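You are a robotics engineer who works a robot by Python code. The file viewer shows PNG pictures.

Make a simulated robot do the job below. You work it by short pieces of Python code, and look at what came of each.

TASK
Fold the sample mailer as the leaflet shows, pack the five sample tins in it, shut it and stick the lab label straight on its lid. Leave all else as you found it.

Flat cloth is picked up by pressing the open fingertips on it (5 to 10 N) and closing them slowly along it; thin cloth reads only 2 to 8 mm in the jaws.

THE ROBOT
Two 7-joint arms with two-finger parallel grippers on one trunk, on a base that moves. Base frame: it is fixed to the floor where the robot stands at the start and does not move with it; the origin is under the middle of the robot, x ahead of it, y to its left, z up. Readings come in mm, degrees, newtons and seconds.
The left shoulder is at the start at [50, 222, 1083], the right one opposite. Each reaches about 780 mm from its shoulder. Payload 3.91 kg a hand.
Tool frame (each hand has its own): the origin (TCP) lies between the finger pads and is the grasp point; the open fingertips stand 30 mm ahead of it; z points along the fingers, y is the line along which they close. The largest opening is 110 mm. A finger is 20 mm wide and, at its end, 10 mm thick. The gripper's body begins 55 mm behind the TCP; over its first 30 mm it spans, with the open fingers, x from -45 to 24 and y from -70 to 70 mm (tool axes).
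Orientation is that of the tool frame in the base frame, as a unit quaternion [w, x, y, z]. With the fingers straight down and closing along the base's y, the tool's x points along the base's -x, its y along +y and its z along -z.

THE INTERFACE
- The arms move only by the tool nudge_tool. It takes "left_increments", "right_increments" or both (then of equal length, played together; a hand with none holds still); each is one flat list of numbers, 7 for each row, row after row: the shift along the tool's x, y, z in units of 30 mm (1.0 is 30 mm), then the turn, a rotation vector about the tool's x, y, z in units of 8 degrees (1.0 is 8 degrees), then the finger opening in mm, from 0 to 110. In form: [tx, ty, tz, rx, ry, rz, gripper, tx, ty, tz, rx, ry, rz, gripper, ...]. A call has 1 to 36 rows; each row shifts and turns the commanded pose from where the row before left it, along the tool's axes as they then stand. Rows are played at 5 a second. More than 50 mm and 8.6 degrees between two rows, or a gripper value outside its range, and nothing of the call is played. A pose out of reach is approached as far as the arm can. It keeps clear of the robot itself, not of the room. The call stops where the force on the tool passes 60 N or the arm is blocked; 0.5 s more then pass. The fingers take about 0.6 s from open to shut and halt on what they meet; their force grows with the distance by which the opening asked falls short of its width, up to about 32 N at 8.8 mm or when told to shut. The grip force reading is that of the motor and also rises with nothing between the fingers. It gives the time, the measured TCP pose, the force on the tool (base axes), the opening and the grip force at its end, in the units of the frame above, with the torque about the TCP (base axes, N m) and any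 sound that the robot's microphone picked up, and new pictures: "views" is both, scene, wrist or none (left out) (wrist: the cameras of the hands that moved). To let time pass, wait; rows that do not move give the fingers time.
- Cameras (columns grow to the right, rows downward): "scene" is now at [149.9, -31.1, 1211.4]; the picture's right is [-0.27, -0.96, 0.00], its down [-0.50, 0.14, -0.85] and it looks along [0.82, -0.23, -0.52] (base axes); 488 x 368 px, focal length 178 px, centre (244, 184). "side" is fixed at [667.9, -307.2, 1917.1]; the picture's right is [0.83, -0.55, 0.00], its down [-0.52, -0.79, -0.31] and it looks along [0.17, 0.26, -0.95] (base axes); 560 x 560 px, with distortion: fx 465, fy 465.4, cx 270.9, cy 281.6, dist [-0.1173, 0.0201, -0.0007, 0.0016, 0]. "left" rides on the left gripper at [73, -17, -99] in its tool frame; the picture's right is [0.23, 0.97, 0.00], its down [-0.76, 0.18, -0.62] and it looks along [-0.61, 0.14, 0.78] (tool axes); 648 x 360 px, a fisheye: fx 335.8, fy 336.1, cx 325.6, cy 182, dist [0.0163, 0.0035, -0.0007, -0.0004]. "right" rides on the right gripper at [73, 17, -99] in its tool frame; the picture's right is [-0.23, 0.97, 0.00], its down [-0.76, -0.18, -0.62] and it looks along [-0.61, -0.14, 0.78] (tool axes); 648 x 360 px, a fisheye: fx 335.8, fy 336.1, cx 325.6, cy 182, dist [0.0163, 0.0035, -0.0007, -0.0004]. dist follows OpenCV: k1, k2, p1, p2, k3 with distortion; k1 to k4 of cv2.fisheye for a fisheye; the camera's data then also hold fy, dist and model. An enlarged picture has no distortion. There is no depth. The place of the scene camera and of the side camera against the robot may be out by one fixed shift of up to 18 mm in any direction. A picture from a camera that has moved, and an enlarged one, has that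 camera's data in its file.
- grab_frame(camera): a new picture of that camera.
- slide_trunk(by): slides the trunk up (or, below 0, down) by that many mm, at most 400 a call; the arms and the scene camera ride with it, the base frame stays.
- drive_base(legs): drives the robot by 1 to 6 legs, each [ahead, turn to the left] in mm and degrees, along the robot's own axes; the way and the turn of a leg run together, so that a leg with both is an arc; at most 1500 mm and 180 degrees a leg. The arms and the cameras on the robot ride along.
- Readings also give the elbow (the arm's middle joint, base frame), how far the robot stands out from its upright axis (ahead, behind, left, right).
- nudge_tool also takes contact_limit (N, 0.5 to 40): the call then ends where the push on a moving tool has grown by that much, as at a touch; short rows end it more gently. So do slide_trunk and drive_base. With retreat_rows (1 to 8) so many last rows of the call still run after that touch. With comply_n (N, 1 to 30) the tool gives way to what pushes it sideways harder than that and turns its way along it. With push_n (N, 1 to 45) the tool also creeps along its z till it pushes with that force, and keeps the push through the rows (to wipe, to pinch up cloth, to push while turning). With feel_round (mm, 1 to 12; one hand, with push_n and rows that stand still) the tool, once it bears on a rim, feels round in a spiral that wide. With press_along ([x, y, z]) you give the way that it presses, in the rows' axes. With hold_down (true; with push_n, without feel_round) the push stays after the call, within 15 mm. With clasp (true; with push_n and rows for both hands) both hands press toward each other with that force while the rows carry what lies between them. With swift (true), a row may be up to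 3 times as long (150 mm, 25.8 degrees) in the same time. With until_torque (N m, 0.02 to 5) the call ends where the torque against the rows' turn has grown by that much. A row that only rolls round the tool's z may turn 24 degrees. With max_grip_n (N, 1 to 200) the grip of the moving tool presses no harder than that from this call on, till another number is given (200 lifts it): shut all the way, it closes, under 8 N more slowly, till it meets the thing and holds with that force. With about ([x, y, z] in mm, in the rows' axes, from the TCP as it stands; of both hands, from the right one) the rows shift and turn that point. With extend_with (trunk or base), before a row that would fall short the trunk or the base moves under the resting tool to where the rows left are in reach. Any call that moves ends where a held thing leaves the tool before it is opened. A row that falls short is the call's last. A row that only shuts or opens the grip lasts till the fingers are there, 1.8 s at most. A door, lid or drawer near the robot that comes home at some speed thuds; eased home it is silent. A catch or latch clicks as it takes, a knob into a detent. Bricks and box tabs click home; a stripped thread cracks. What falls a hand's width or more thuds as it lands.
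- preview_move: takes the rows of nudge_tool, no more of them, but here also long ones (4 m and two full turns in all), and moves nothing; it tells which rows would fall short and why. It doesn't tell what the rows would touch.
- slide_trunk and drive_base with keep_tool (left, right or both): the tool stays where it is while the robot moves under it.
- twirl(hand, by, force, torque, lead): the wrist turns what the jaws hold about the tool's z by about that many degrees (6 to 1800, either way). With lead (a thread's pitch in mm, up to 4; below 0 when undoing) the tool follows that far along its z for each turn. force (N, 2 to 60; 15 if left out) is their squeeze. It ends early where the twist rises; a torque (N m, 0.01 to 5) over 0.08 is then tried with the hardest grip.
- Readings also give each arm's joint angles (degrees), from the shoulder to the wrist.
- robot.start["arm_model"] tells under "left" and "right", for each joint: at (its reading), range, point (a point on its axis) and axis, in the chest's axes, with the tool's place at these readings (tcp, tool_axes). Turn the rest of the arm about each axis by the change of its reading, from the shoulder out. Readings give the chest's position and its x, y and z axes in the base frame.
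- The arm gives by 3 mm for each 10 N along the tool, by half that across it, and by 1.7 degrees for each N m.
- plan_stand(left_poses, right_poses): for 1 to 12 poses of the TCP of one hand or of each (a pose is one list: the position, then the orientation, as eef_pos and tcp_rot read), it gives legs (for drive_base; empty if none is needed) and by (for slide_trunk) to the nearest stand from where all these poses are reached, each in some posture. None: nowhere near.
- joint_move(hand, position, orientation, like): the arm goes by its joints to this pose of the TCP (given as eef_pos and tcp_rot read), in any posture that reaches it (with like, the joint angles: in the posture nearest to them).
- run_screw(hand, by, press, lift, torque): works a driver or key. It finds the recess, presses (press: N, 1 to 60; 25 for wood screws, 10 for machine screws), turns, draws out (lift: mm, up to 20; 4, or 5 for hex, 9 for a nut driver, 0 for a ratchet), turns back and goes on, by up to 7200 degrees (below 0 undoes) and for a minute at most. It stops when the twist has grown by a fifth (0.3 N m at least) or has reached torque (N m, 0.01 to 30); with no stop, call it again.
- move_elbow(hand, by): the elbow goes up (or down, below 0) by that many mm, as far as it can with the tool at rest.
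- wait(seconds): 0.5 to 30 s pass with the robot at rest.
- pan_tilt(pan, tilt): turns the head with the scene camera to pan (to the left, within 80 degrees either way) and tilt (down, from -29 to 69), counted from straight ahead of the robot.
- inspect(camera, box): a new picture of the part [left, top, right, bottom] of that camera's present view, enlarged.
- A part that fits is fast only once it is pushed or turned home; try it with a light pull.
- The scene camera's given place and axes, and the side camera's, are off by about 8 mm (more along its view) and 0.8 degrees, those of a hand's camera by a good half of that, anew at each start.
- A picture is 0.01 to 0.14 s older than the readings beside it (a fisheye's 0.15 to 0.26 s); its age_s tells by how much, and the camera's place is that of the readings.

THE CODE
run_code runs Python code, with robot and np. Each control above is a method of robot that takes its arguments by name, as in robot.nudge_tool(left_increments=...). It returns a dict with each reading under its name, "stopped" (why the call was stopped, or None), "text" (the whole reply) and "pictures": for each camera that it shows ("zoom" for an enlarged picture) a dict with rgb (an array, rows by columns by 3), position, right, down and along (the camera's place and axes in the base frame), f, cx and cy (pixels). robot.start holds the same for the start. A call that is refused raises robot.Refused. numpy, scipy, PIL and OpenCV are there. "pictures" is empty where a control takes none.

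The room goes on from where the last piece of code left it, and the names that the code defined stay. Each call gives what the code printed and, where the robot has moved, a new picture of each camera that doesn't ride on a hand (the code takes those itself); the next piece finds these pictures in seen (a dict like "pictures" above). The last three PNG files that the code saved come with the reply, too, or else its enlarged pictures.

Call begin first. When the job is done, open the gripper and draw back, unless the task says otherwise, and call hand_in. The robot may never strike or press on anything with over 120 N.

Request:
begin()

```text
The code runs in /workdir/runs/start0.
t: 0.0
left_eef_pos: [403.3, -17.2, 991.3]
left_tcp_rot: [-0.001, 0.0, 1.0, 0.001]
left_ft_force: [-1.0, 0.2, 0.3]
left_wrist_torque: [0.03, -0.01, -0.04]
left_width: 109.9
left_grip_force: 0.2
left_joint angles: [84.2, 6.8, -64.2, 91.4, 84.3, -115.2, 82.0]
left_elbow: [345.9, 239.5, 1062.2]
right_eef_pos: [352.0, -303.1, 949.9]
right_tcp_rot: [0.001, 0.0, 1.0, -0.001]
right_ft_force: [0.5, 0.7, -0.5]
right_wrist_torque: [0.04, 0.0, -0.03]
right_width: 110.0
right_grip_force: 0.1
right_joint angles: [-23.5, 122.6, 21.7, 122.1, 113.4, -70.5, 40.8]
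right_elbow: [133.6, -467.3, 1227.4]
trunk travel left (down, up): [-325.0, 157.0]
robot x, y, heading: [-0.7, 0.1, -0.0]
stands out: [448.0, 293.0, 301.0, 544.0]
chest position: [-0.4, -0.7, 1082.9]
chest axes: [[1.0, 0.0, 0.0], [0.0, 1.0, 0.0], [0.0, 0.0, 1.0]]
head pan, tilt: [-15.8, 31.3]
at 0 s; pictures: scene, side
```

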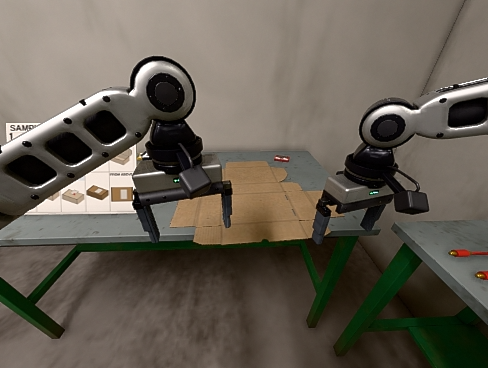

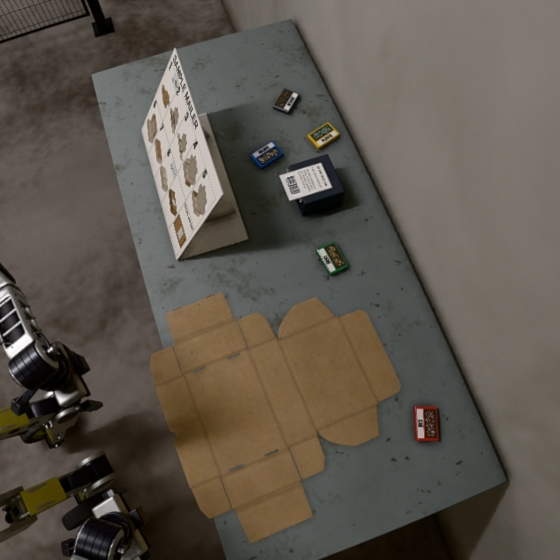

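```python
import cv2, json
from PIL import Image
print(robot.start.keys())
for k,v in robot.start.items():
    if k not in ('pictures','text'): print(k, v)
for k,p in robot.start['pictures'].items():
    print(k,{a:(b if a!='rgb' else b.shape) for a,b in p.items()})
def save(img,name):
    Image.fromarray(img).save(name)
r=robot.inspect(camera='side',box=[130,40,260,270]); save(r['pictures']['zoom']['rgb'],'a.png'); print(r['text'])
r=robot.inspect(camera='side',box=[140,280,420,560]); save(r['pictures']['zoom']['rgb'],'b.png')
r=robot.inspect(camera='side',box=[230,70,400,290]); save(r['pictures']['zoom']['rgb'],'c.png')
print({a:(b if a!='rgb' else b.shape) for a,b in r['pictures']['zoom'].items()})
```

```text
dict_keys(['stopped', 'text', 't', 'left_eef_pos', 'left_tcp_rot', 'left_ft_force', 'left_wrist_torque', 'left_width', 'left_grip_force', 'left_joint angles', 'left_elbow', 'right_eef_pos', 'right_tcp_rot', 'right_ft_force', 'right_wrist_torque', 'right_width', 'right_grip_force', 'right_joint angles', 'right_elbow', 'trunk travel left (down, up)', 'robot x, y, heading', 'stands out', 'chest position', 'chest axes', 'head pan, tilt', 'pictures', 'arm_model'])
stopped None
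t 0.0
left_eef_pos [403.3, -17.2, 991.3]
left_tcp_rot [-0.001, 0.0, 1.0, 0.001]
left_ft_force [-1.0, 0.2, 0.3]
left_wrist_torque [0.03, -0.01, -0.04]
left_width 109.9
left_grip_force 0.2
left_joint angles [84.2, 6.8, -64.2, 91.4, 84.3, -115.2, 82.0]
left_elbow [345.9, 239.5, 1062.2]
right_eef_pos [352.0, -303.1, 949.9]
right_tcp_rot [0.001, 0.0, 1.0, -0.001]
right_ft_force [0.5, 0.7, -0.5]
right_wrist_torque [0.04, 0.0, -0.03]
right_width 110.0
right_grip_force 0.1
right_joint angles [-23.5, 122.6, 21.7, 122.1, 113.4, -70.5, 40.8]
right_elbow [133.6, -467.3, 1227.4]
trunk travel left (down, up) [-325.0, 157.0]
robot x, y, heading [-0.7, 0.1, -0.0]
stands out [448.0, 293.0, 301.0, 544.0]
chest position [-0.4, -0.7, 1082.9]
chest axes [[1.0, 0.0, 0.0], [0.0, 1.0, 0.0], [0.0, 0.0, 1.0]]
head pan, tilt [-15.8, 31.3]
arm_model {'left': {'at': [84.18, 6.81, -64.16, 91.4, 84.28, -115.17, 81.99], 'range': [[-66.0, 170.0], [-23.0, 147.0], [-147.0, 147.0], [2.0, 144.0], [-164.0, 164.0], [-115.0, 115.0], [-172.0, 172.0]], 'point': [[50.0, 157.8, 0.0], [50.0, 222.2, 0.0], [138.2, 232.8, -9.0], [347.0, 239.6, -21.5], [378.4, 159.0, 15.9], [403.2, -16.5, 99.2], [403.1, -16.5, 44.2]], 'axis': [[0.0, -1.0, 0.0], [0.1013, 0.0, 0.9949], [-0.9878, -0.1185, 0.1006], [-0.0398, -0.4328, -0.9006], [-0.1262, 0.8963, -0.4252], [-0.9902, -0.1394, 0.0001], [0.0001, -0.0001, 1.0]], 'slides': [False, False, False, False, False, False, False], 'tcp': [403.1, -16.5, -90.8], 'tool_axes': [[-1.0, 0.0, 0.0001], [0.0, 1.0, 0.0001], [-0.0001, 0.0001, -1.0]]}, 'right': {'at': [-23.47, 122.65, 21.71, 122.07, 113.42, -70.47, 40.8], 'range': [[-66.0, 170.0], [-23.0, 147.0], [-147.0, 147.0], [2.0, 144.0], [-164.0, 164.0], [-115.0, 115.0], [-172.0, 172.0]], 'point': [[50.0, -157.8, 0.0], [50.0, -222.2, 0.0], [69.2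, -297.4, 44.2], [133.5, -468.8, 145.6], [213.2, -424.2, 122.3], [352.9, -303.5, 56.8], [352.9, -303.5, 1.8]], 'axis': [[0.0, -1.0, 0.0], [-0.9173, 0.0, 0.3983], [0.2149, -0.842, 0.4949], [-0.0277, 0.5012, 0.8649], [0.7132, 0.6161, -0.3343], [0.6537, -0.7568, -0.0002], [-0.0001, 0.0001, -1.0]], 'slides': [False, False, False, False, False, False, False], 'tcp': [352.9, -303.5, -133.2], 'tool_axes': [[-1.0, -0.0003, 0.0001], [-0.0003, 1.0, 0.0001], [-0.0001, 0.0001, -1.0]]}}
scene {'position': array([ 149.9,  -31.1, 1211.4]), 'right': array([-0.2725, -0.9622,  0.    ]), 'down': array([-0.4994,  0.1414, -0.8548]), 'along': array([ 0.8224, -0.2329, -0.519 ]), 'f': 177.9, 'cx': 244.0, 'cy': 184.0, 'age_s': 0.023, 'rgb': (368, 488, 3)}
right {'position': array([ 280.9, -286.6, 1048. ]), 'right': array([2.263e-01, 9.740e-01, 4.000e-04]), 'down': array([ 0.7614, -0.1771,  0.6236]), 'along': array([ 0.6075, -0.1408, -0.7817]), 'f': 335.8, 'cx': 325.6, 'cy': 182.0, 'fy': 336.1, 'dist': array([ 0.0163,  0.0035, -0.0007, -0.0004]), 'model': 'fisheye', 'age_s': 0.174, 'rgb': (360, 648, 3)}
left {'position': array([ 331. ,  -33.2, 1091.1]), 'right': array([-2.276e-01,  9.738e-01, -1.000e-04]), 'down': array([0.7617, 0.1781, 0.6229]), 'along': array([ 0.6066,  0.1417, -0.7822]), 'f': 335.8, 'cx': 325.6, 'cy': 182.0, 'fy': 336.1, 'dist': array([ 0.0163,  0.0035, -0.0007, -0.0004]), 'model': 'fisheye', 'age_s': 0.195, 'rgb': (360, 648, 3)}
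side {'position': array([ 667.9, -307.2, 1917.1]), 'right': array([ 0.8346, -0.5508,  0.    ]), 'down': array([-0.5238, -0.7936, -0.3095]), 'along': array([ 0.1705,  0.2583, -0.9509]), 'f': 465.0, 'cx': 270.9, 'cy': 281.6, 'fy': 465.4, 'dist': array([-0.1173,  0.0201, -0.0007,  0.0016,  0.    ]), 'model': 'radial', 'age_s': 0.06, 'rgb': (560, 560, 3)}
2.33 times; it has an f, cx and cy of its own
{'position': array([ 667.9, -307.2, 1917.1]), 'right': array([ 0.8346, -0.5508,  0.    ]), 'down': array([-0.5238, -0.7936, -0.3095]), 'along': array([ 0.1705,  0.2583, -0.9509]), 'f': 1148.1, 'cx': 167.5, 'cy': 538.9, 'age_s': 0.06, 'rgb': (560, 560, 3)}
at 0 s; pictures: a.png, b.png, c.png
```

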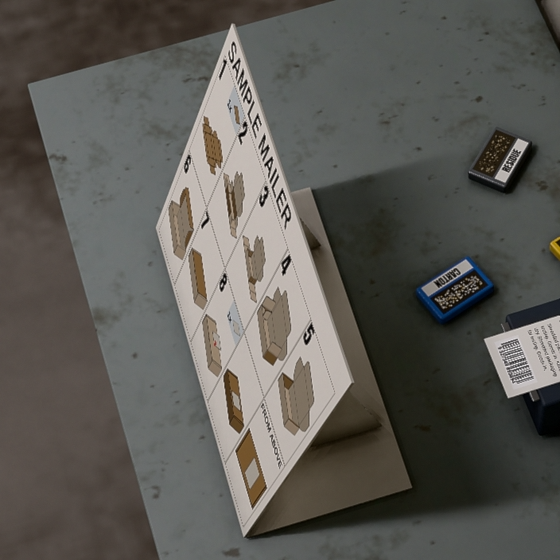

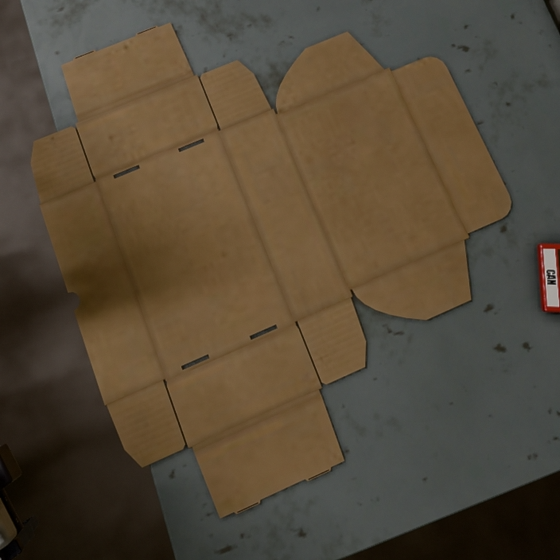

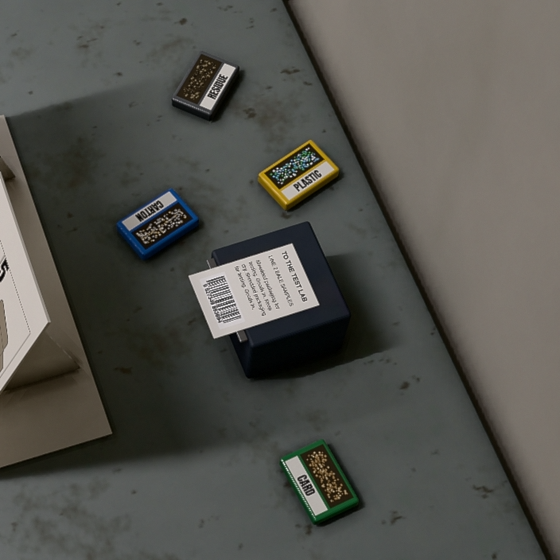

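```python
from scipy.spatial.transform import Rotation as Rot
np.set_printoptions(precision=2,suppress=True,linewidth=150)
S=dict(robot.start)
def upd(r):
    for k,v in r.items():
        if k not in('pictures','text'): S[k]=v
    return r
def q2R(q): return Rot.from_quat([q[1],q[2],q[3],q[0]]).as_matrix()
def R2q(R):
    q=Rot.from_matrix(R).as_quat(); return [float(q[3]),float(q[0]),float(q[1]),float(q[2])]
def pose(h): return np.array(S[h+'_eef_pos'],float), q2R(S[h+'_tcp_rot'])
def ray(p,uv):
    uv=np.array(uv,float).reshape(-1,1,2)
    K=np.array([[p['f'],0,p['cx']],[0,p.get('fy',p['f']),p['cy']],[0,0,1.]])
    m=p.get('model')
    if m=='fisheye': n=cv2.fisheye.undistortPoints(uv,K,np.array(p['dist'],float))
    elif m=='radial': n=cv2.undistortPointsIter(uv,K,np.array(p['dist'],float),None,None,(3,50,1e-9))
    else: n=(uv-[p['cx'],p['cy']])/p['f']
    n=n.reshape(-1,2)
    d=n[:,:1]*np.array(p['right'])+n[:,1:]*np.array(p['down'])+np.array(p['along'])
    return d/np.linalg.norm(d,axis=1,keepdims=True)
def onz(p,uv,z):
    d=ray(p,uv); o=np.array(p['position']); t=(z-o[2])/d[:,2]
    return (o+d*t[:,None]).squeeze()
def proj(p,X):
    X=np.array(X,float).reshape(-1,3)-np.array(p['position'])
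    c=np.stack([X@np.array(p['right']),X@np.array(p['down']),X@np.array(p['along'])],1)
    K=np.array([[p['f'],0,p['cx']],[0,p.get('fy',p['f']),p['cy']],[0,0,1.]])
    m=p.get('model')
    if m=='fisheye': u,_=cv2.fisheye.projectPoints(c.reshape(-1,1,3),np.zeros(3),np.zeros(3),K,np.array(p['dist'],float))
    else: u,_=cv2.projectPoints(c.reshape(-1,1,3),np.zeros(3),np.zeros(3),K,np.array(p['dist'],float) if m else np.zeros(5))
    return u.reshape(-1,2)
def tri(*obs):
    A=np.zeros((3,3));b=np.zeros(3);L=[]
    for p,uv in obs:
        d=ray(p,uv)[0];o=np.array(p['position']);M=np.eye(3)-np.outer(d,d);A+=M;b+=M@o;L.append((M,o))
    X=np.linalg.solve(A,b); return X,[round(float(np.linalg.norm(M@(X-o))),1) for M,o in L]
def grab(c):
    r=robot.grab_frame(camera=c); return r['pictures'][c]
def zoom(c,box):
    return robot.inspect(camera=c,box=[int(b) for b in box])['pictures']['zoom']
def up(img,s): return cv2.resize(img,None,fx=s,fy=s,interpolation=cv2.INTER_CUBIC)
pl=grab('left');pr=grab('right')
save(up(pl['rgb'],1.5),'a.png');save(up(pr['rgb'],1.5),'b.png')
z=zoom('scene',[0,110,150,225]);save(z['rgb'],'c.png')
```

```text
at 0 s; pictures: a.png, b.png, c.png
```

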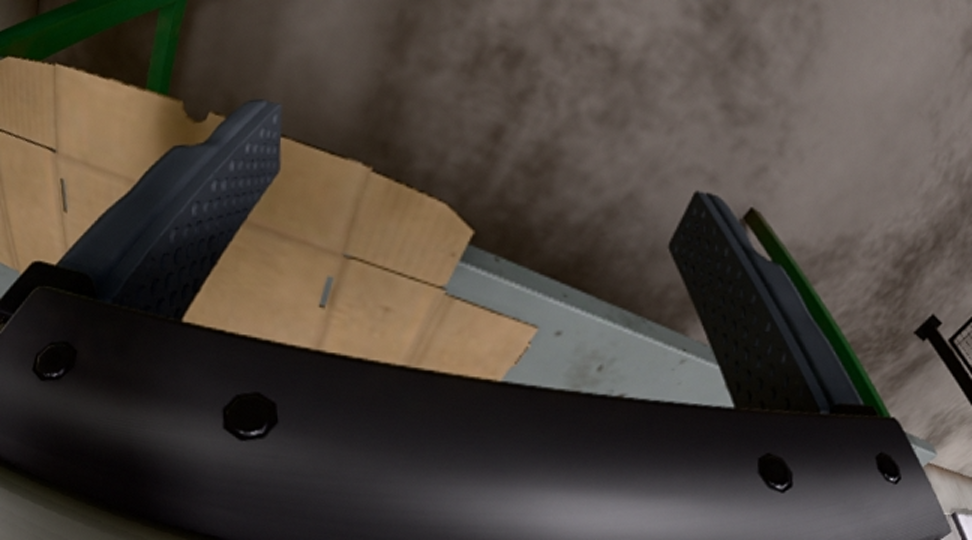

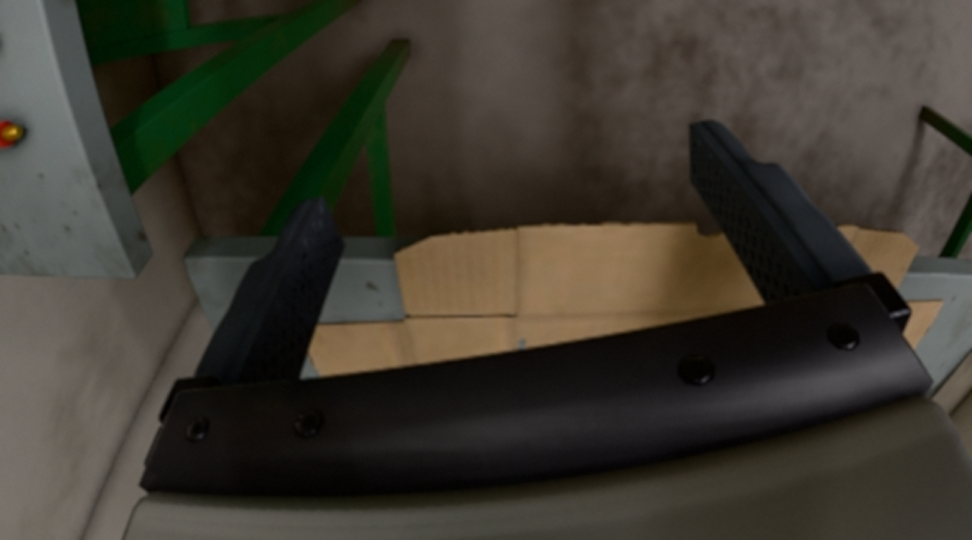

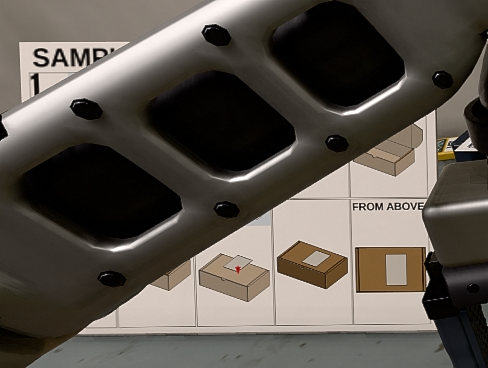

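```python
ps=robot.start['pictures']['side']; pc=robot.start['pictures']['scene']
zs=zoom('side',[140,280,420,560])
print(tri((zs,(74,299)),(pl,(202/1.5,120/1.5)),(pr,(710/1.5,234/1.5))))
print(tri((zs,(165,380)),(pr,(517/1.5,316/1.5)),(pl,(56/1.5,150/1.5))))
print(tri((zs,(95,181)),(pl,(346/1.5,256/1.5))))
print(tri((ps,(426,424)),(pc,(282,158))))

from scipy.spatial.transform import Slerp
G={'left':110.,'right':110.}
def interp_rows(p0,R0,wps,step=30.,ang=7.,n=None):
    """wps: list of (p,R,g[,n]); returns rows"""
    rows=[];pc_,Rc=p0.copy(),R0.copy()
    for w in wps:
        p,R,g=w[:3]
        p=np.array(p,float)
        rv=Rot.from_matrix(Rc.T@R).as_rotvec()
        k=max(1,int(np.ceil(np.linalg.norm(p-pc_)/step-1e-6)),int(np.ceil(np.degrees(np.linalg.norm(rv))/ang-1e-6)))
        if len(w)>3: k=max(k,w[3])
        if n: k=n
        ps_,Rs=pc_.copy(),Rc.copy()
        for i in range(1,k+1):
            pn=ps_+(p-ps_)*i/k; Rn=Rs@Rot.from_rotvec(rv*i/k).as_matrix()
            t=Rc.T@(pn-pc_)/30; r_=np.degrees(Rot.from_matrix(Rc.T@Rn).as_rotvec())/8
            rows.append([*t,*r_,g]); pc_,Rc=pn,Rn
    return rows
def flat(rows): return [float(x) for r in rows for x in r]
def rep(r,hs=('left','right')):
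    for h in hs:
        p,R=pose(h)
        print(f" {h} p={p} z={R[:,2]} y={R[:,1]} F={np.array(S[h+'_ft_force'])} w={S[h+'_width']} g={S[h+'_grip_force']}")
    ex={k:v for k,v in r.items() if k not in robot.start and k!='pictures'}
    if r.get('stopped') or ex: print('  STOP:',r.get('stopped'),ex)
    l=[x for x in r['text'].split('\n') if not any(x.startswith(k) for k in robot.start)]
    if l: print('  TXT:',l)
def path(h,wps,step=30.,ang=7.,quiet=False,**kw):
    p0,R0=pose(h)
    wps=[(w[0],R0 if w[1] is None else w[1],G[h] if w[2] is None else w[2],*w[3:]) for w in wps]
    rows=interp_rows(p0,R0,wps,step,ang)
    for i in range(0,len(rows),36):
        r=upd(robot.nudge_tool(**{h+'_increments':flat(rows[i:i+36])},**kw))
        if r['stopped']: break
    G[h]=wps[-1][2]
    if not quiet or r['stopped']:
        rep(r,(h,)); print('   err',pose(h)[0]-np.array(wps[-1][0]), round(np.degrees(Rot.from_matrix(pose(h)[1].T@wps[-1][1]).magnitude()),1))
    return r
def go(h,p,R=None,g=None,**kw): return path(h,[(p,R,g)],**kw)
def prev(h,wps,step=40,ang=8):
    p0,R0=pose(h)
    rows=interp_rows(p0,R0,[(w[0],w[1],50) for w in wps],step,ang,n=1)
    r=robot.preview_move(**{h+'_increments':flat(rows)}); print(r['text']); return r
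def Rzy(z,y):
    z=np.array(z,float);z/=np.linalg.norm(z);y=np.array(y,float);y-=z*(y@z);y/=np.linalg.norm(y)
    return np.stack([np.cross(y,z),y,z],1)
DOWN=Rzy([0,0,-1],[0,1,0])
prev('left',[([330,300,950],DOWN)])
```

```text
(array([ 471.54, -191.73,  805.14]), [1.9, 1.7, 2.0])
(array([ 511.97, -327.18,  806.34]), [6.0, 7.4, 7.6])
(array([563.82, -85.26, 802.14]), [0.9, 0.9])
(array([ 974.45, -489.13,  822.22]), [5.1, 5.1])
every row is in reach
at 0 s; pictures: scene, side, 008_zoom.png
```

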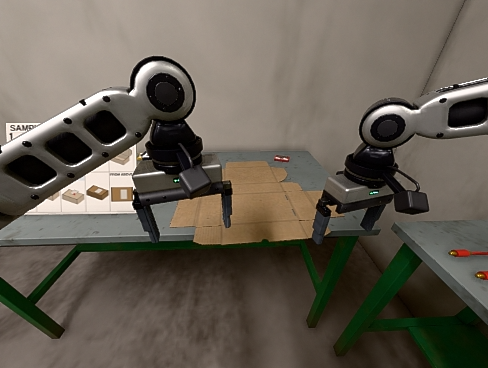

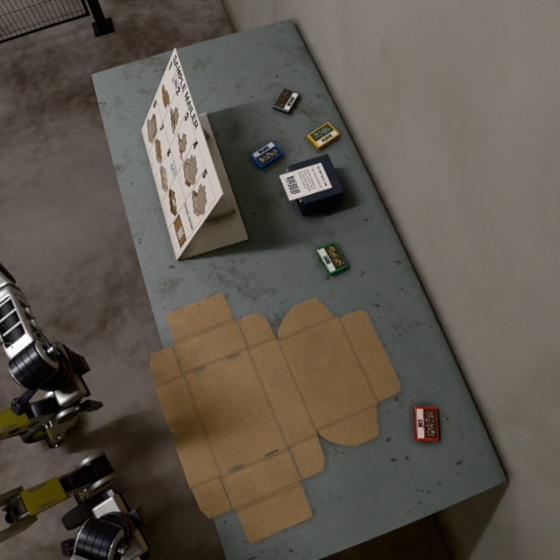

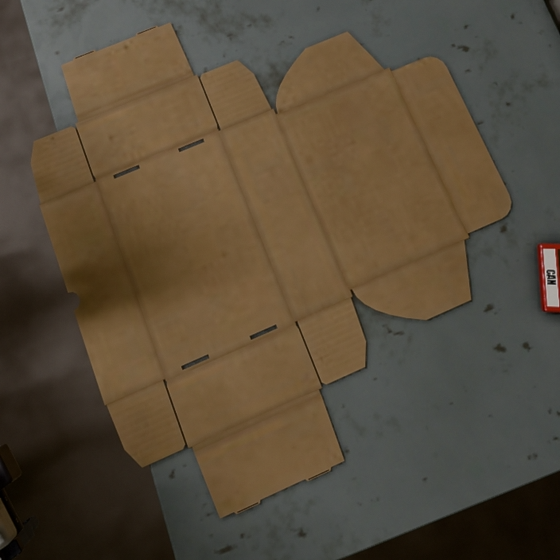

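```python
for n,uv in dict(tFL=(92,75),tBL=(292,19),tBR=(508,482),tF2=(225,559),leafFR=(178,260),leafBR=(247,238),leafBL=(205,114),leafFL=(141,133),red=(426,424),green=(333,259),blue=(266,154),yellow=(323,135),grey=(287,101),disp=(315,195)).items():
    print(n,onz(ps,uv,803))
print('leaf top L',tri((ps,(175,48)),(pc,(6,123))))
for n,uv in dict(b_fl=(95,181),b_fr=(165,380),b_br=(297,321),b_bl=(219,130),notch=(74,299),lid_l=(277,112),lid_r=(352,290),lid2l=(391,69),lid2r=(468,234)).items():
    print(n,onz(zs,uv,805))
```

```text
tFL [774.66 861.72 803.  ]
tBL [1415.12  702.54  803.  ]
tBR [1056.35 -713.71  803.  ]
tF2 [ 430.9  -482.41  803.  ]
leafFR [700.26 175.82 803.  ]
leafBR [881.4 129.2 803. ]
leafBL [989.63 529.23 803.  ]
leafFL [802.65 577.23 803.  ]
red [ 977.37 -496.95  803.  ]
green [1034.11  -41.46  803.  ]
blue [1062.31  315.47  803.  ]
yellow [1232.71  279.73  803.  ]
grey [1214.33  435.31  803.  ]
disp [1101.85  134.65  803.  ]
leaf top L (array([ 947.26,  548.58, 1073.6 ]), [10.6, 10.6])
b_fl [564.43 -84.97 805.  ]
b_fr [ 517.64 -328.7   805.  ]
b_br [ 682.6  -359.92  805.  ]
b_bl [ 727.99 -116.32  805.  ]
notch [ 473.39 -192.12  805.  ]
lid_l [ 802.33 -137.68  805.  ]
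lid_r [ 757.47 -367.32  805.  ]
lid2l [ 957.21 -172.27  805.  ]
lid2r [ 913.77 -392.3   805.  ]
at 0 s; pictures: none, as the robot has not moved
```

```python
go('left',[330,330,930],DOWN)
r=upd(robot.pan_tilt(pan=28,tilt=22)); p=r['pictures']['scene']; save(up(p['rgb'],2),'a.png'); print(S['left_joint angles'],S['left_elbow'])
```

```text
left p=[329.6 331.5 928.6] z=[-0.  0. -1.] y=[ 0.  1. -0.] F=[ 0.8  0.2 -0.3] w=109.9 g=0.0
  STOP: None {"left joints allow a turn about the tool's z of": [210.0, -120.0]}
  TXT: ["left joints allow a turn about the tool's z of: [210.0, -120.0]"]
   err [-0.4  1.5 -1.4] 0.2
[80.5, 82.3, -73.1, 126.0, 93.4, -96.8, 43.7] [110.3, 515.3, 1082.3]
at 5 s; pictures: scene, side, a.png
```

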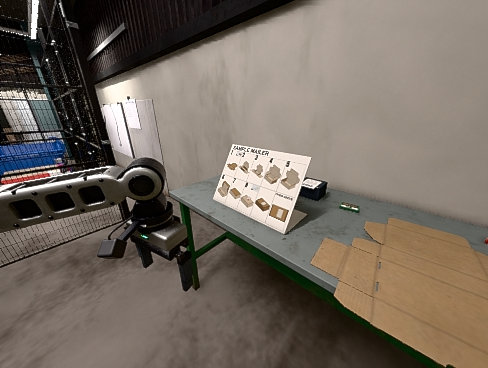

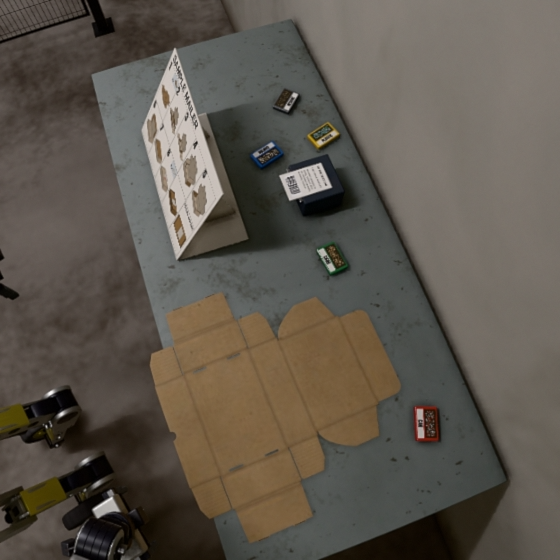

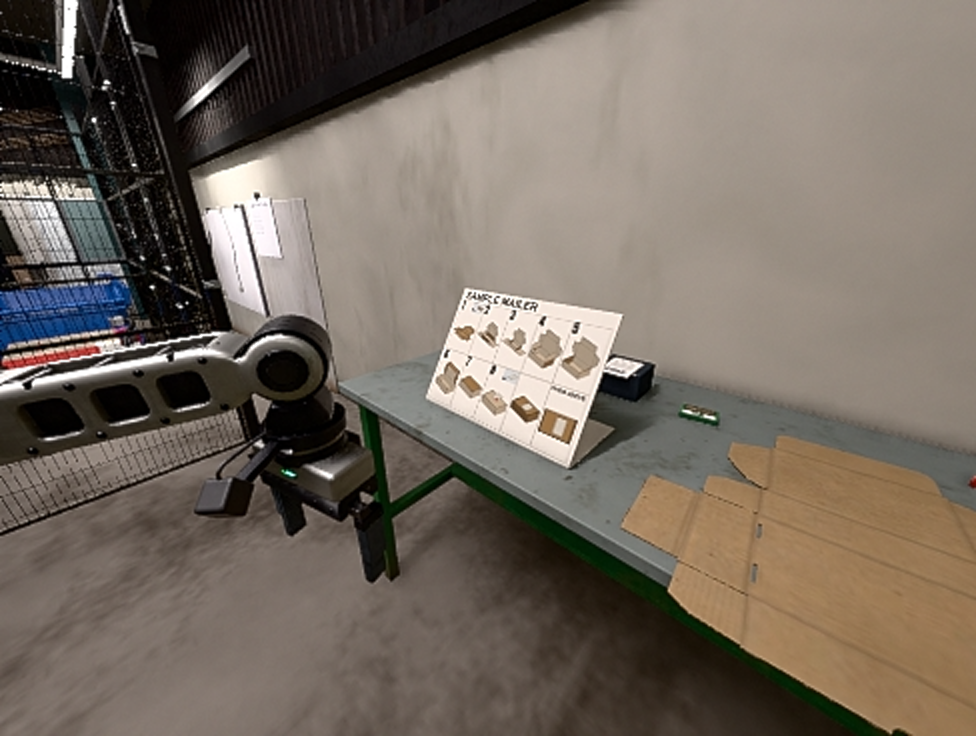

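```python
z=zoom('scene',[208,140,318,238]);save(up(z['rgb'],2),'a.png')
z=zoom('scene',[220,145,275,186]);save(up(z['rgb'],2),'b.png')
z=zoom('scene',[258,152,313,194]);save(up(z['rgb'],2),'c.png')
```

```text
at 5 s; pictures: a.png, b.png, c.png
```

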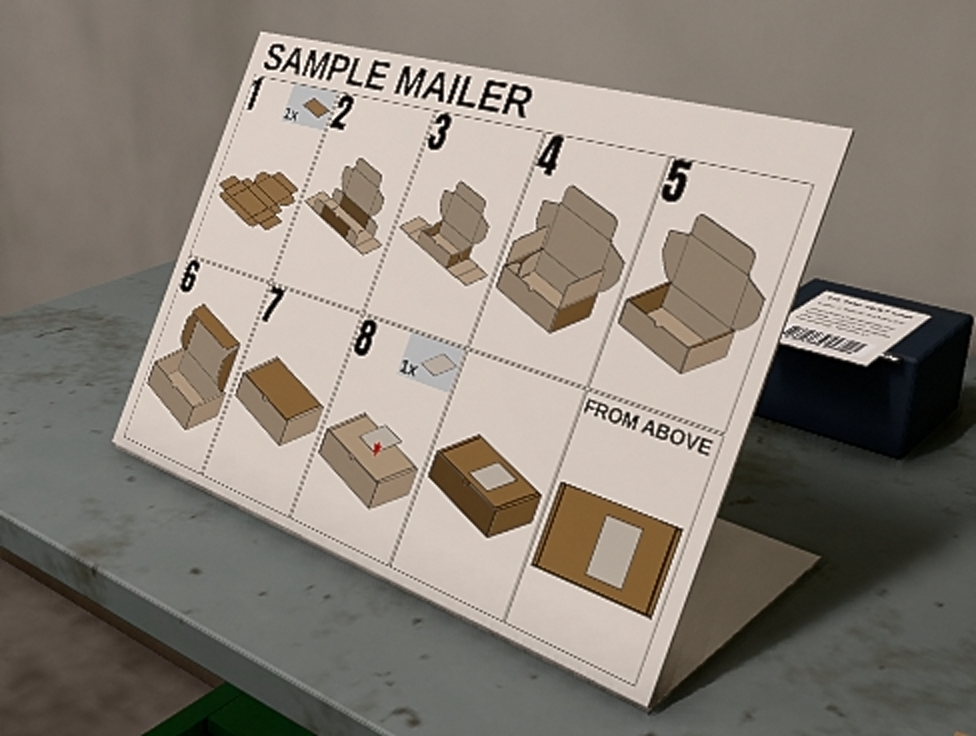

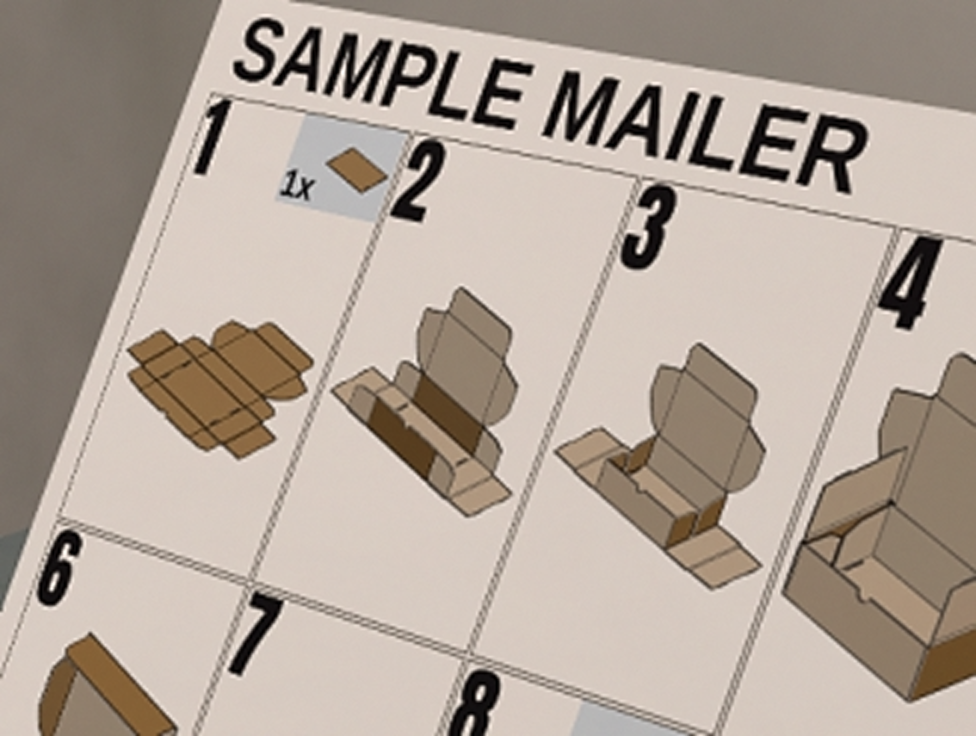

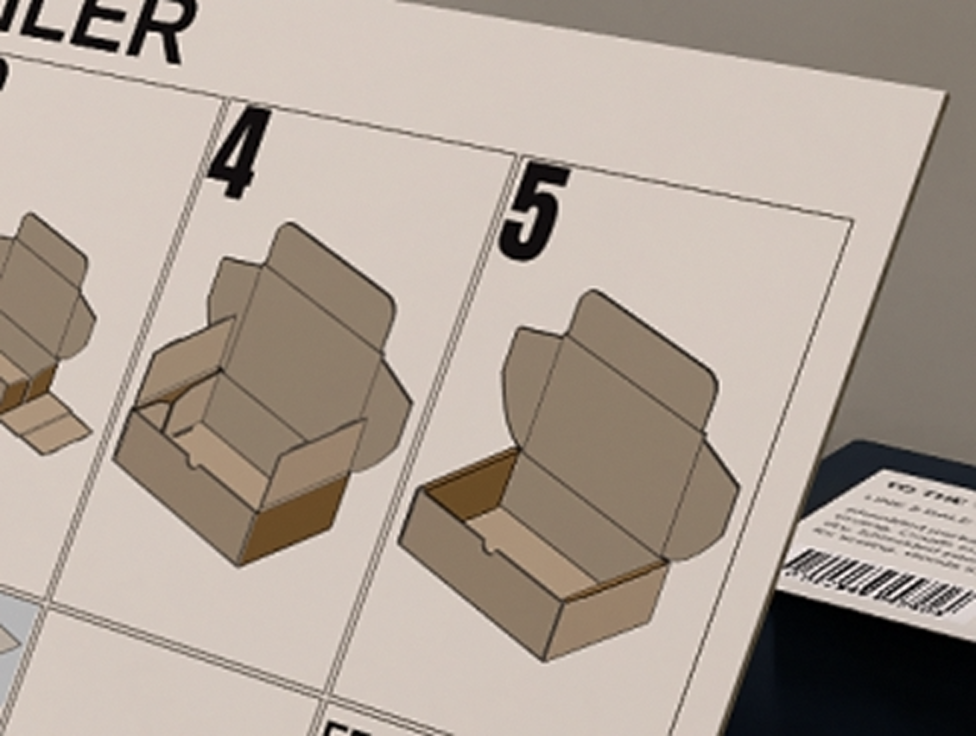

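```python
z=zoom('scene',[212,172,267,213]);save(up(z['rgb'],2),'a.png')
z=zoom('scene',[245,185,305,230]);save(up(z['rgb'],2),'b.png')
z=zoom('side',[265,140,355,230]);save(up(z['rgb'],1.5),'c.png')
```

```text
at 5 s; pictures: a.png, b.png, c.png
```

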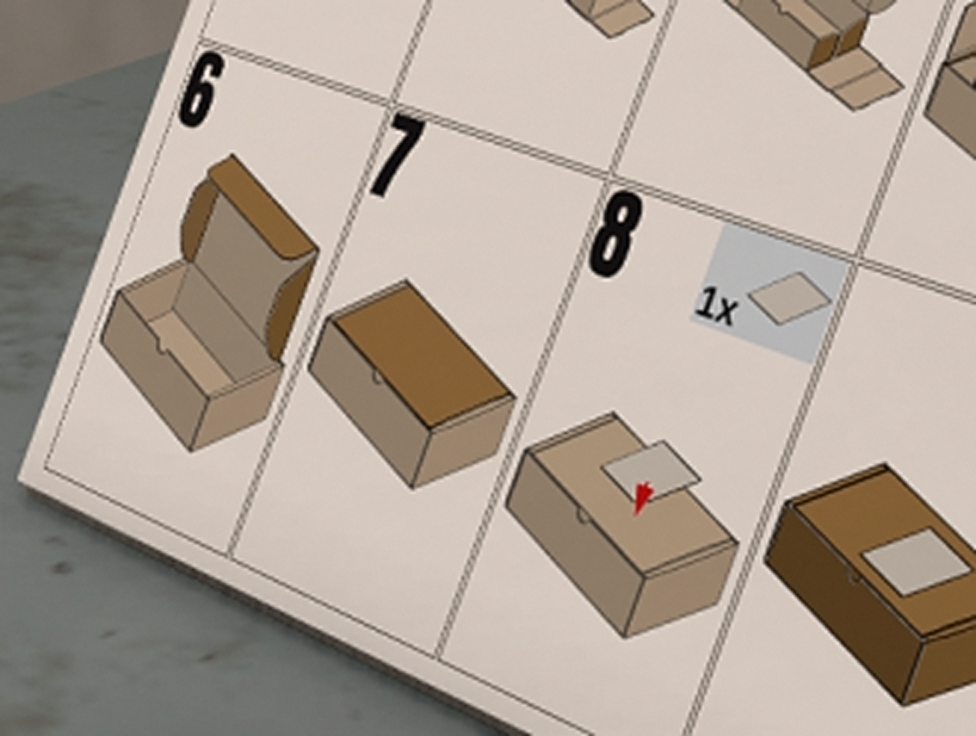

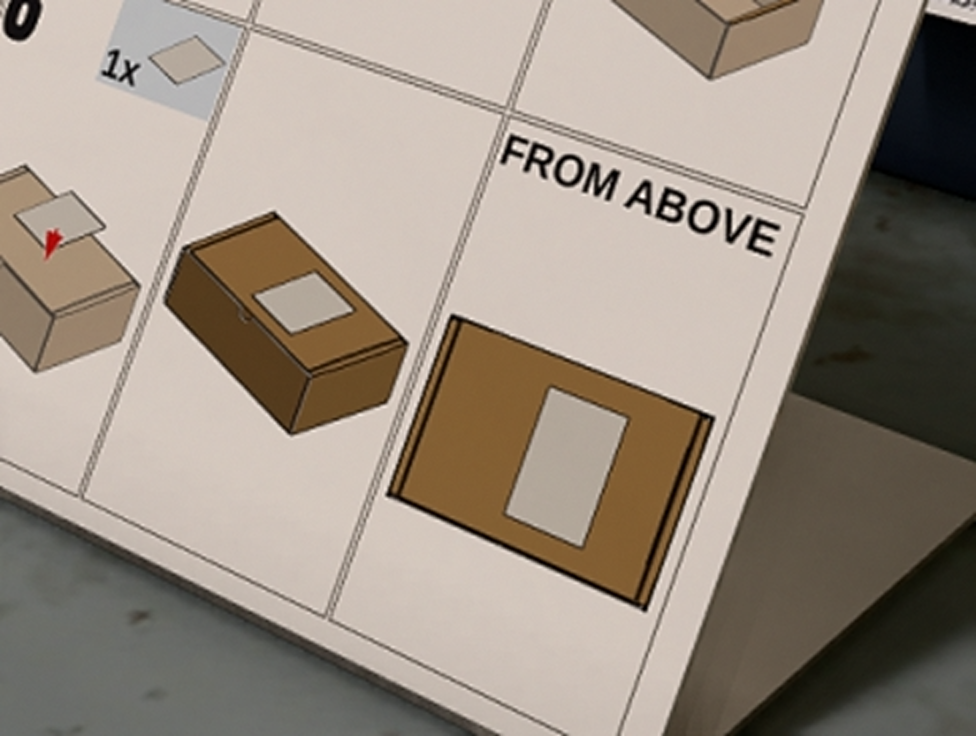

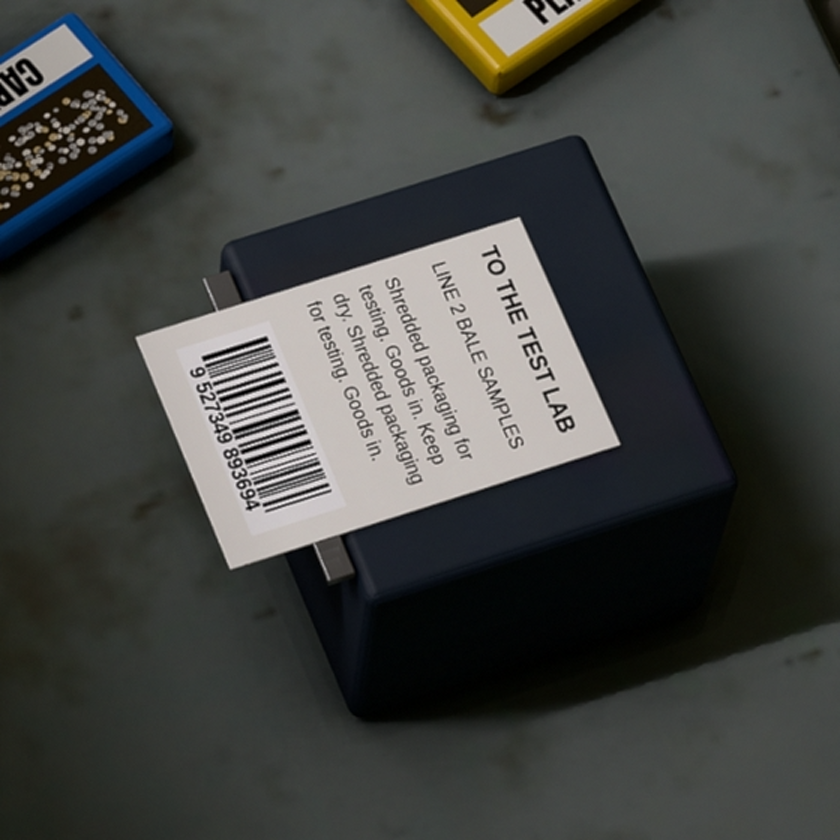

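```python
BO=np.array([623.,-222.4,0]); BA=np.radians(-10.8)
def Rz(a): return Rot.from_rotvec([0,0,a]).as_matrix()
def B(u,v,z): return BO+Rz(BA)@np.array([u,v,z],float)
def Bd(u,v,z): return Rz(BA)@np.array([u,v,z],float)
def toB(p): return (np.array(p)-BO)@Rz(BA)
def rect(p,z,ur=(-200,420),vr=(-330,330),s=1.5,grid=50):
    # picture: up=+u, left=+v
    us=np.arange(ur[1],ur[0],-1/s);vs=np.arange(vr[1],vr[0],-1/s)
    V,U=np.meshgrid(vs,us)
    X=np.stack([U,V,np.full_like(U,z)],-1).reshape(-1,3)@Rz(BA).T+BO
    uv=proj(p,X).reshape(*U.shape,2).astype(np.float32)
    im=cv2.remap(p['rgb'],uv[...,0],uv[...,1],cv2.INTER_CUBIC)
    im=np.clip(im.astype(float)*min(2.,230/np.percentile(im,99)),0,255).astype(np.uint8)
    if grid:
        for u in range(int(np.ceil(ur[0]/grid))*grid,int(ur[1]),grid):
            y=int(round((ur[1]-u)*s)); cv2.putText(im,str(u),(2,y-2),0,0.4,(255,255,0),1)
            for v in range(int(np.ceil(vr[0]/grid))*grid,int(vr[1]),grid):
                x=int(round((vr[1]-v)*s)); cv2.drawMarker(im,(x,y),(0,255,255),cv2.MARKER_CROSS,7,1)
        for v in range(int(np.ceil(vr[0]/grid))*grid,int(vr[1]),grid):
            cv2.putText(im,str(v),(int((vr[1]-v)*s)+2,12),0,0.4,(255,255,0),1)
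    return im
save(rect(zs,805),'a.png')
z=zoom('side',[195,440,325,555]);save(up(z['rgb'],1.5),'b.png')
z=zoom('side',[150,280,280,395]);save(up(z['rgb'],1.5),'c.png')
```

```text
at 5 s; pictures: a.png, b.png, c.png
```

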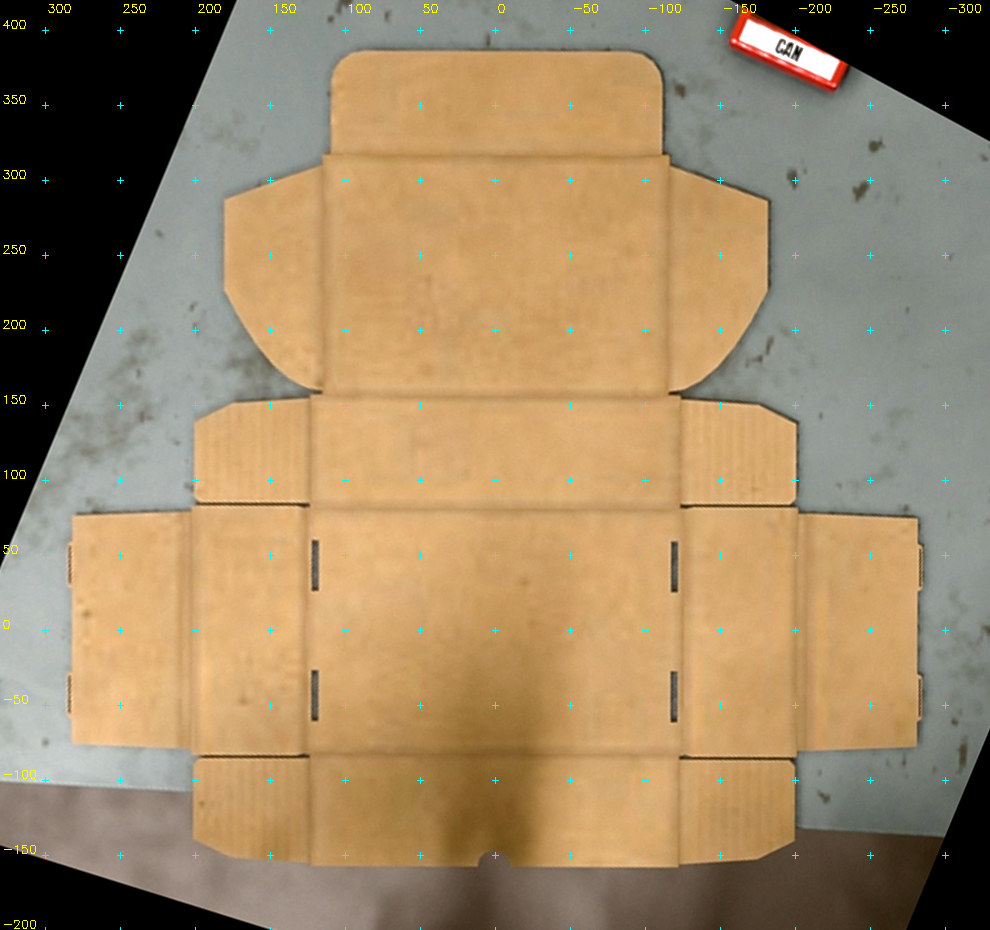

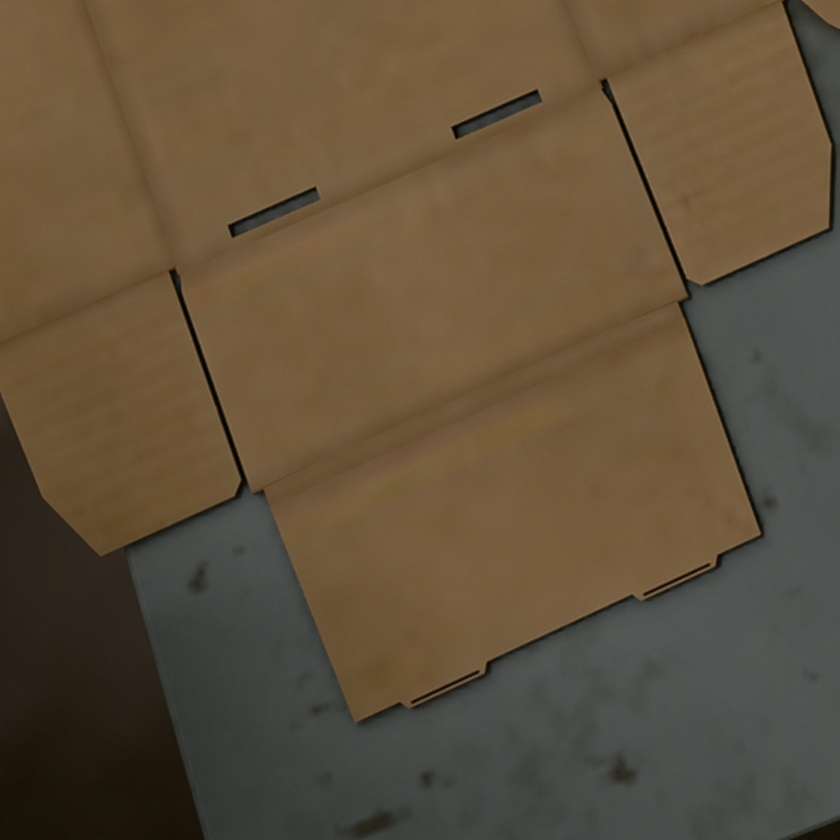

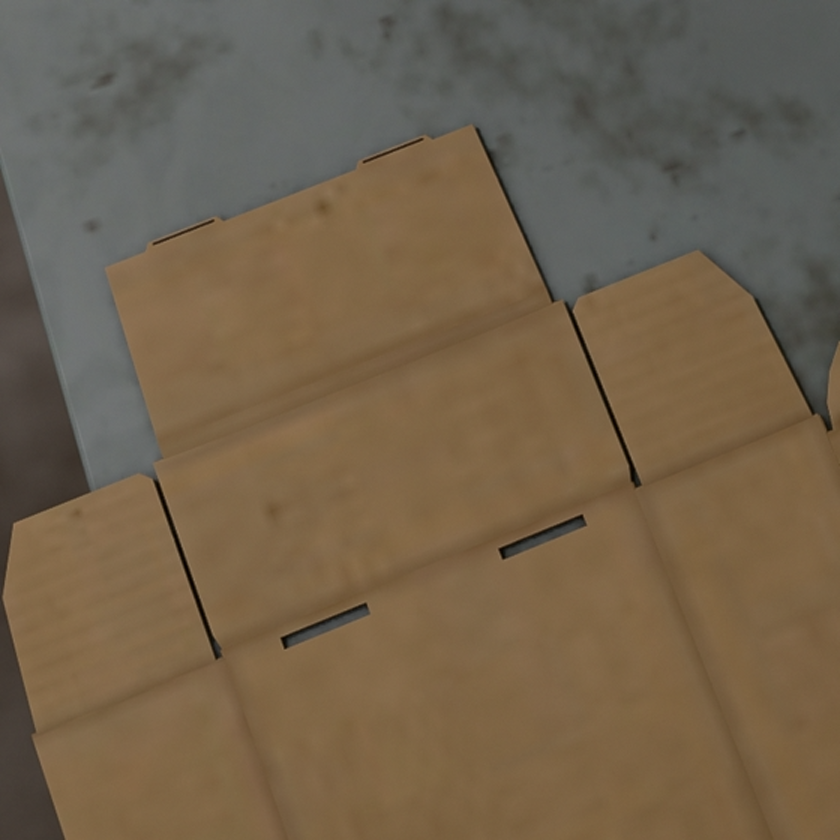

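```python
r=upd(robot.pan_tilt(pan=-10,tilt=60)); p=r['pictures']['scene']; save(up(p['rgb'],2),'a.png')
r=upd(robot.pan_tilt(pan=-65,tilt=45)); p2=r['pictures']['scene']; save(up(p2['rgb'],2),'b.png')
print(onz(pc,(392,222),803),onz(pc,(487,300),803),onz(pc,(382,230),803))
print(onz(pc,(311,326),0),onz(pc,(340,354),0),onz(pc,(58,338),0))
print(S['stands out'])
```

```text
[ 434.57 -615.06  803.  ] [ 197.16 -583.16  803.  ] [ 415.84 -551.37  803.  ]
[ 473.75 -517.57    0.  ] [ 329.57 -590.63    0.  ] [799.4  830.58   0.  ]
[401.0, 293.0, 579.0, 543.0]
at 8 s; pictures: scene, side, a.png, b.png
```

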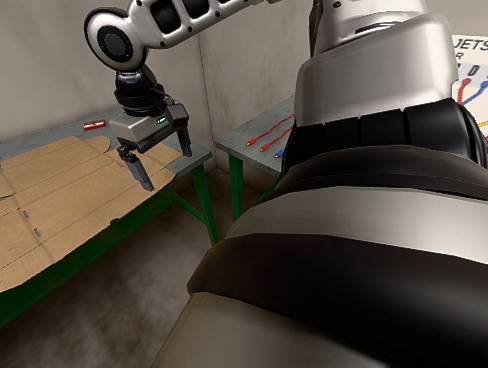

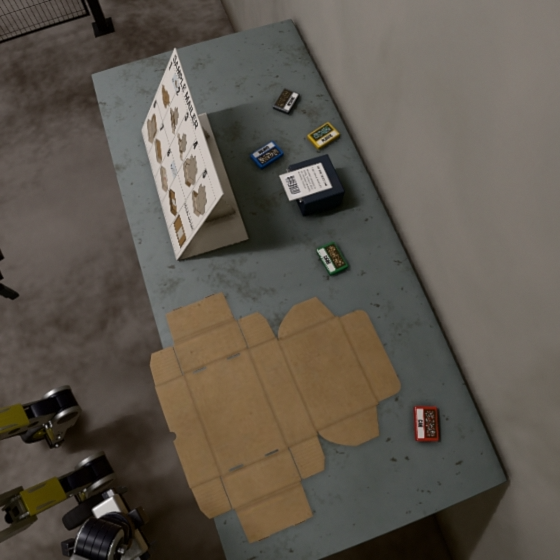

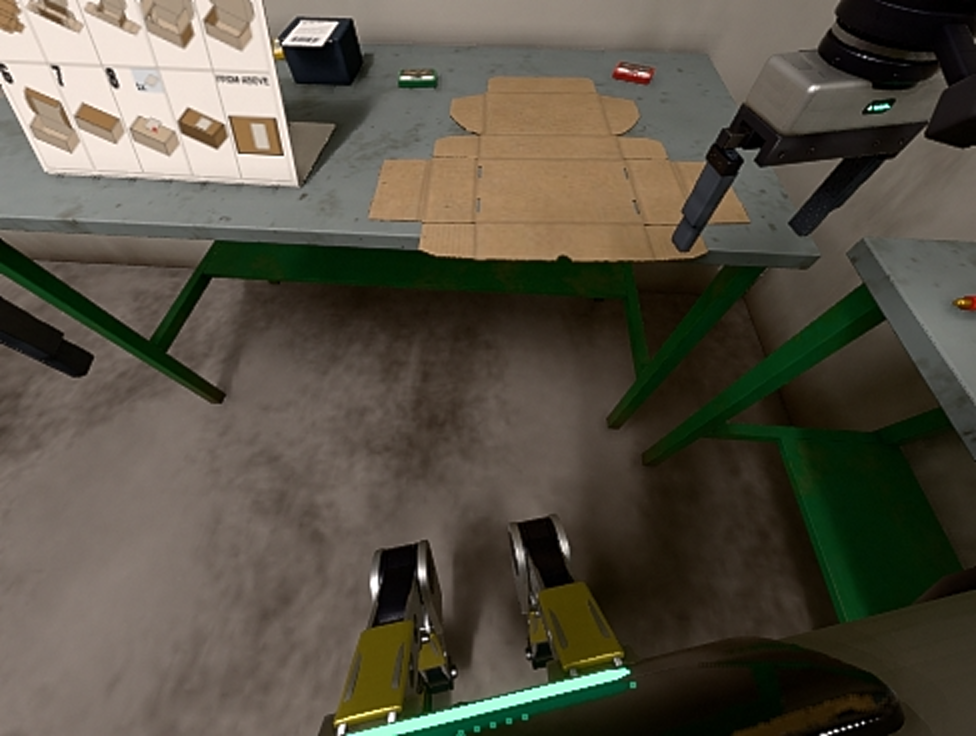

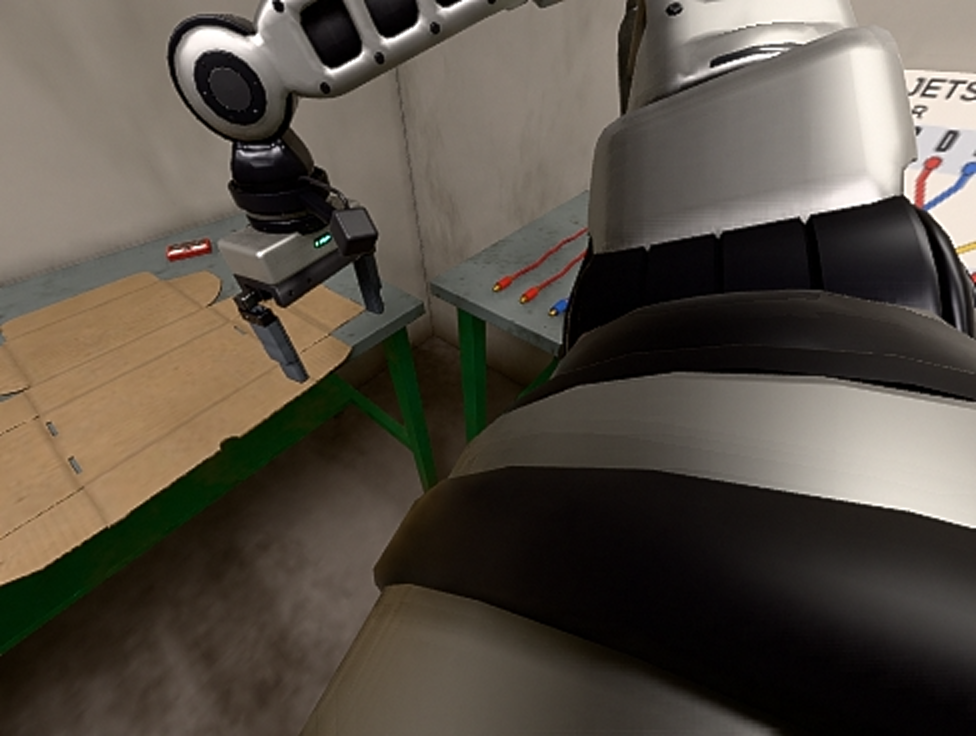

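```python
r=upd(robot.pan_tilt(pan=-80,tilt=25)); p2=r['pictures']['scene']; save(up(p2['rgb'],2),'b.png')
print(onz(p,(1063*0+862/2,240/2),803), onz(p,(800/2,255/2),803), onz(p,(975/2,410/2),803))
print('legs',onz(p,(615/2,427/2),0),onz(p,(648/2,463/2),0),onz(p,(220/2,400/2),0))
```

```text
[ 445.71 -636.94  803.  ] [ 433.18 -526.97  803.  ] [ 179.93 -569.64  803.  ]
legs [ 476.16 -523.      0.  ] [ 338.59 -585.77    0.  ] [822.8  840.16   0.  ]
at 9 s; pictures: scene, side, b.png
```

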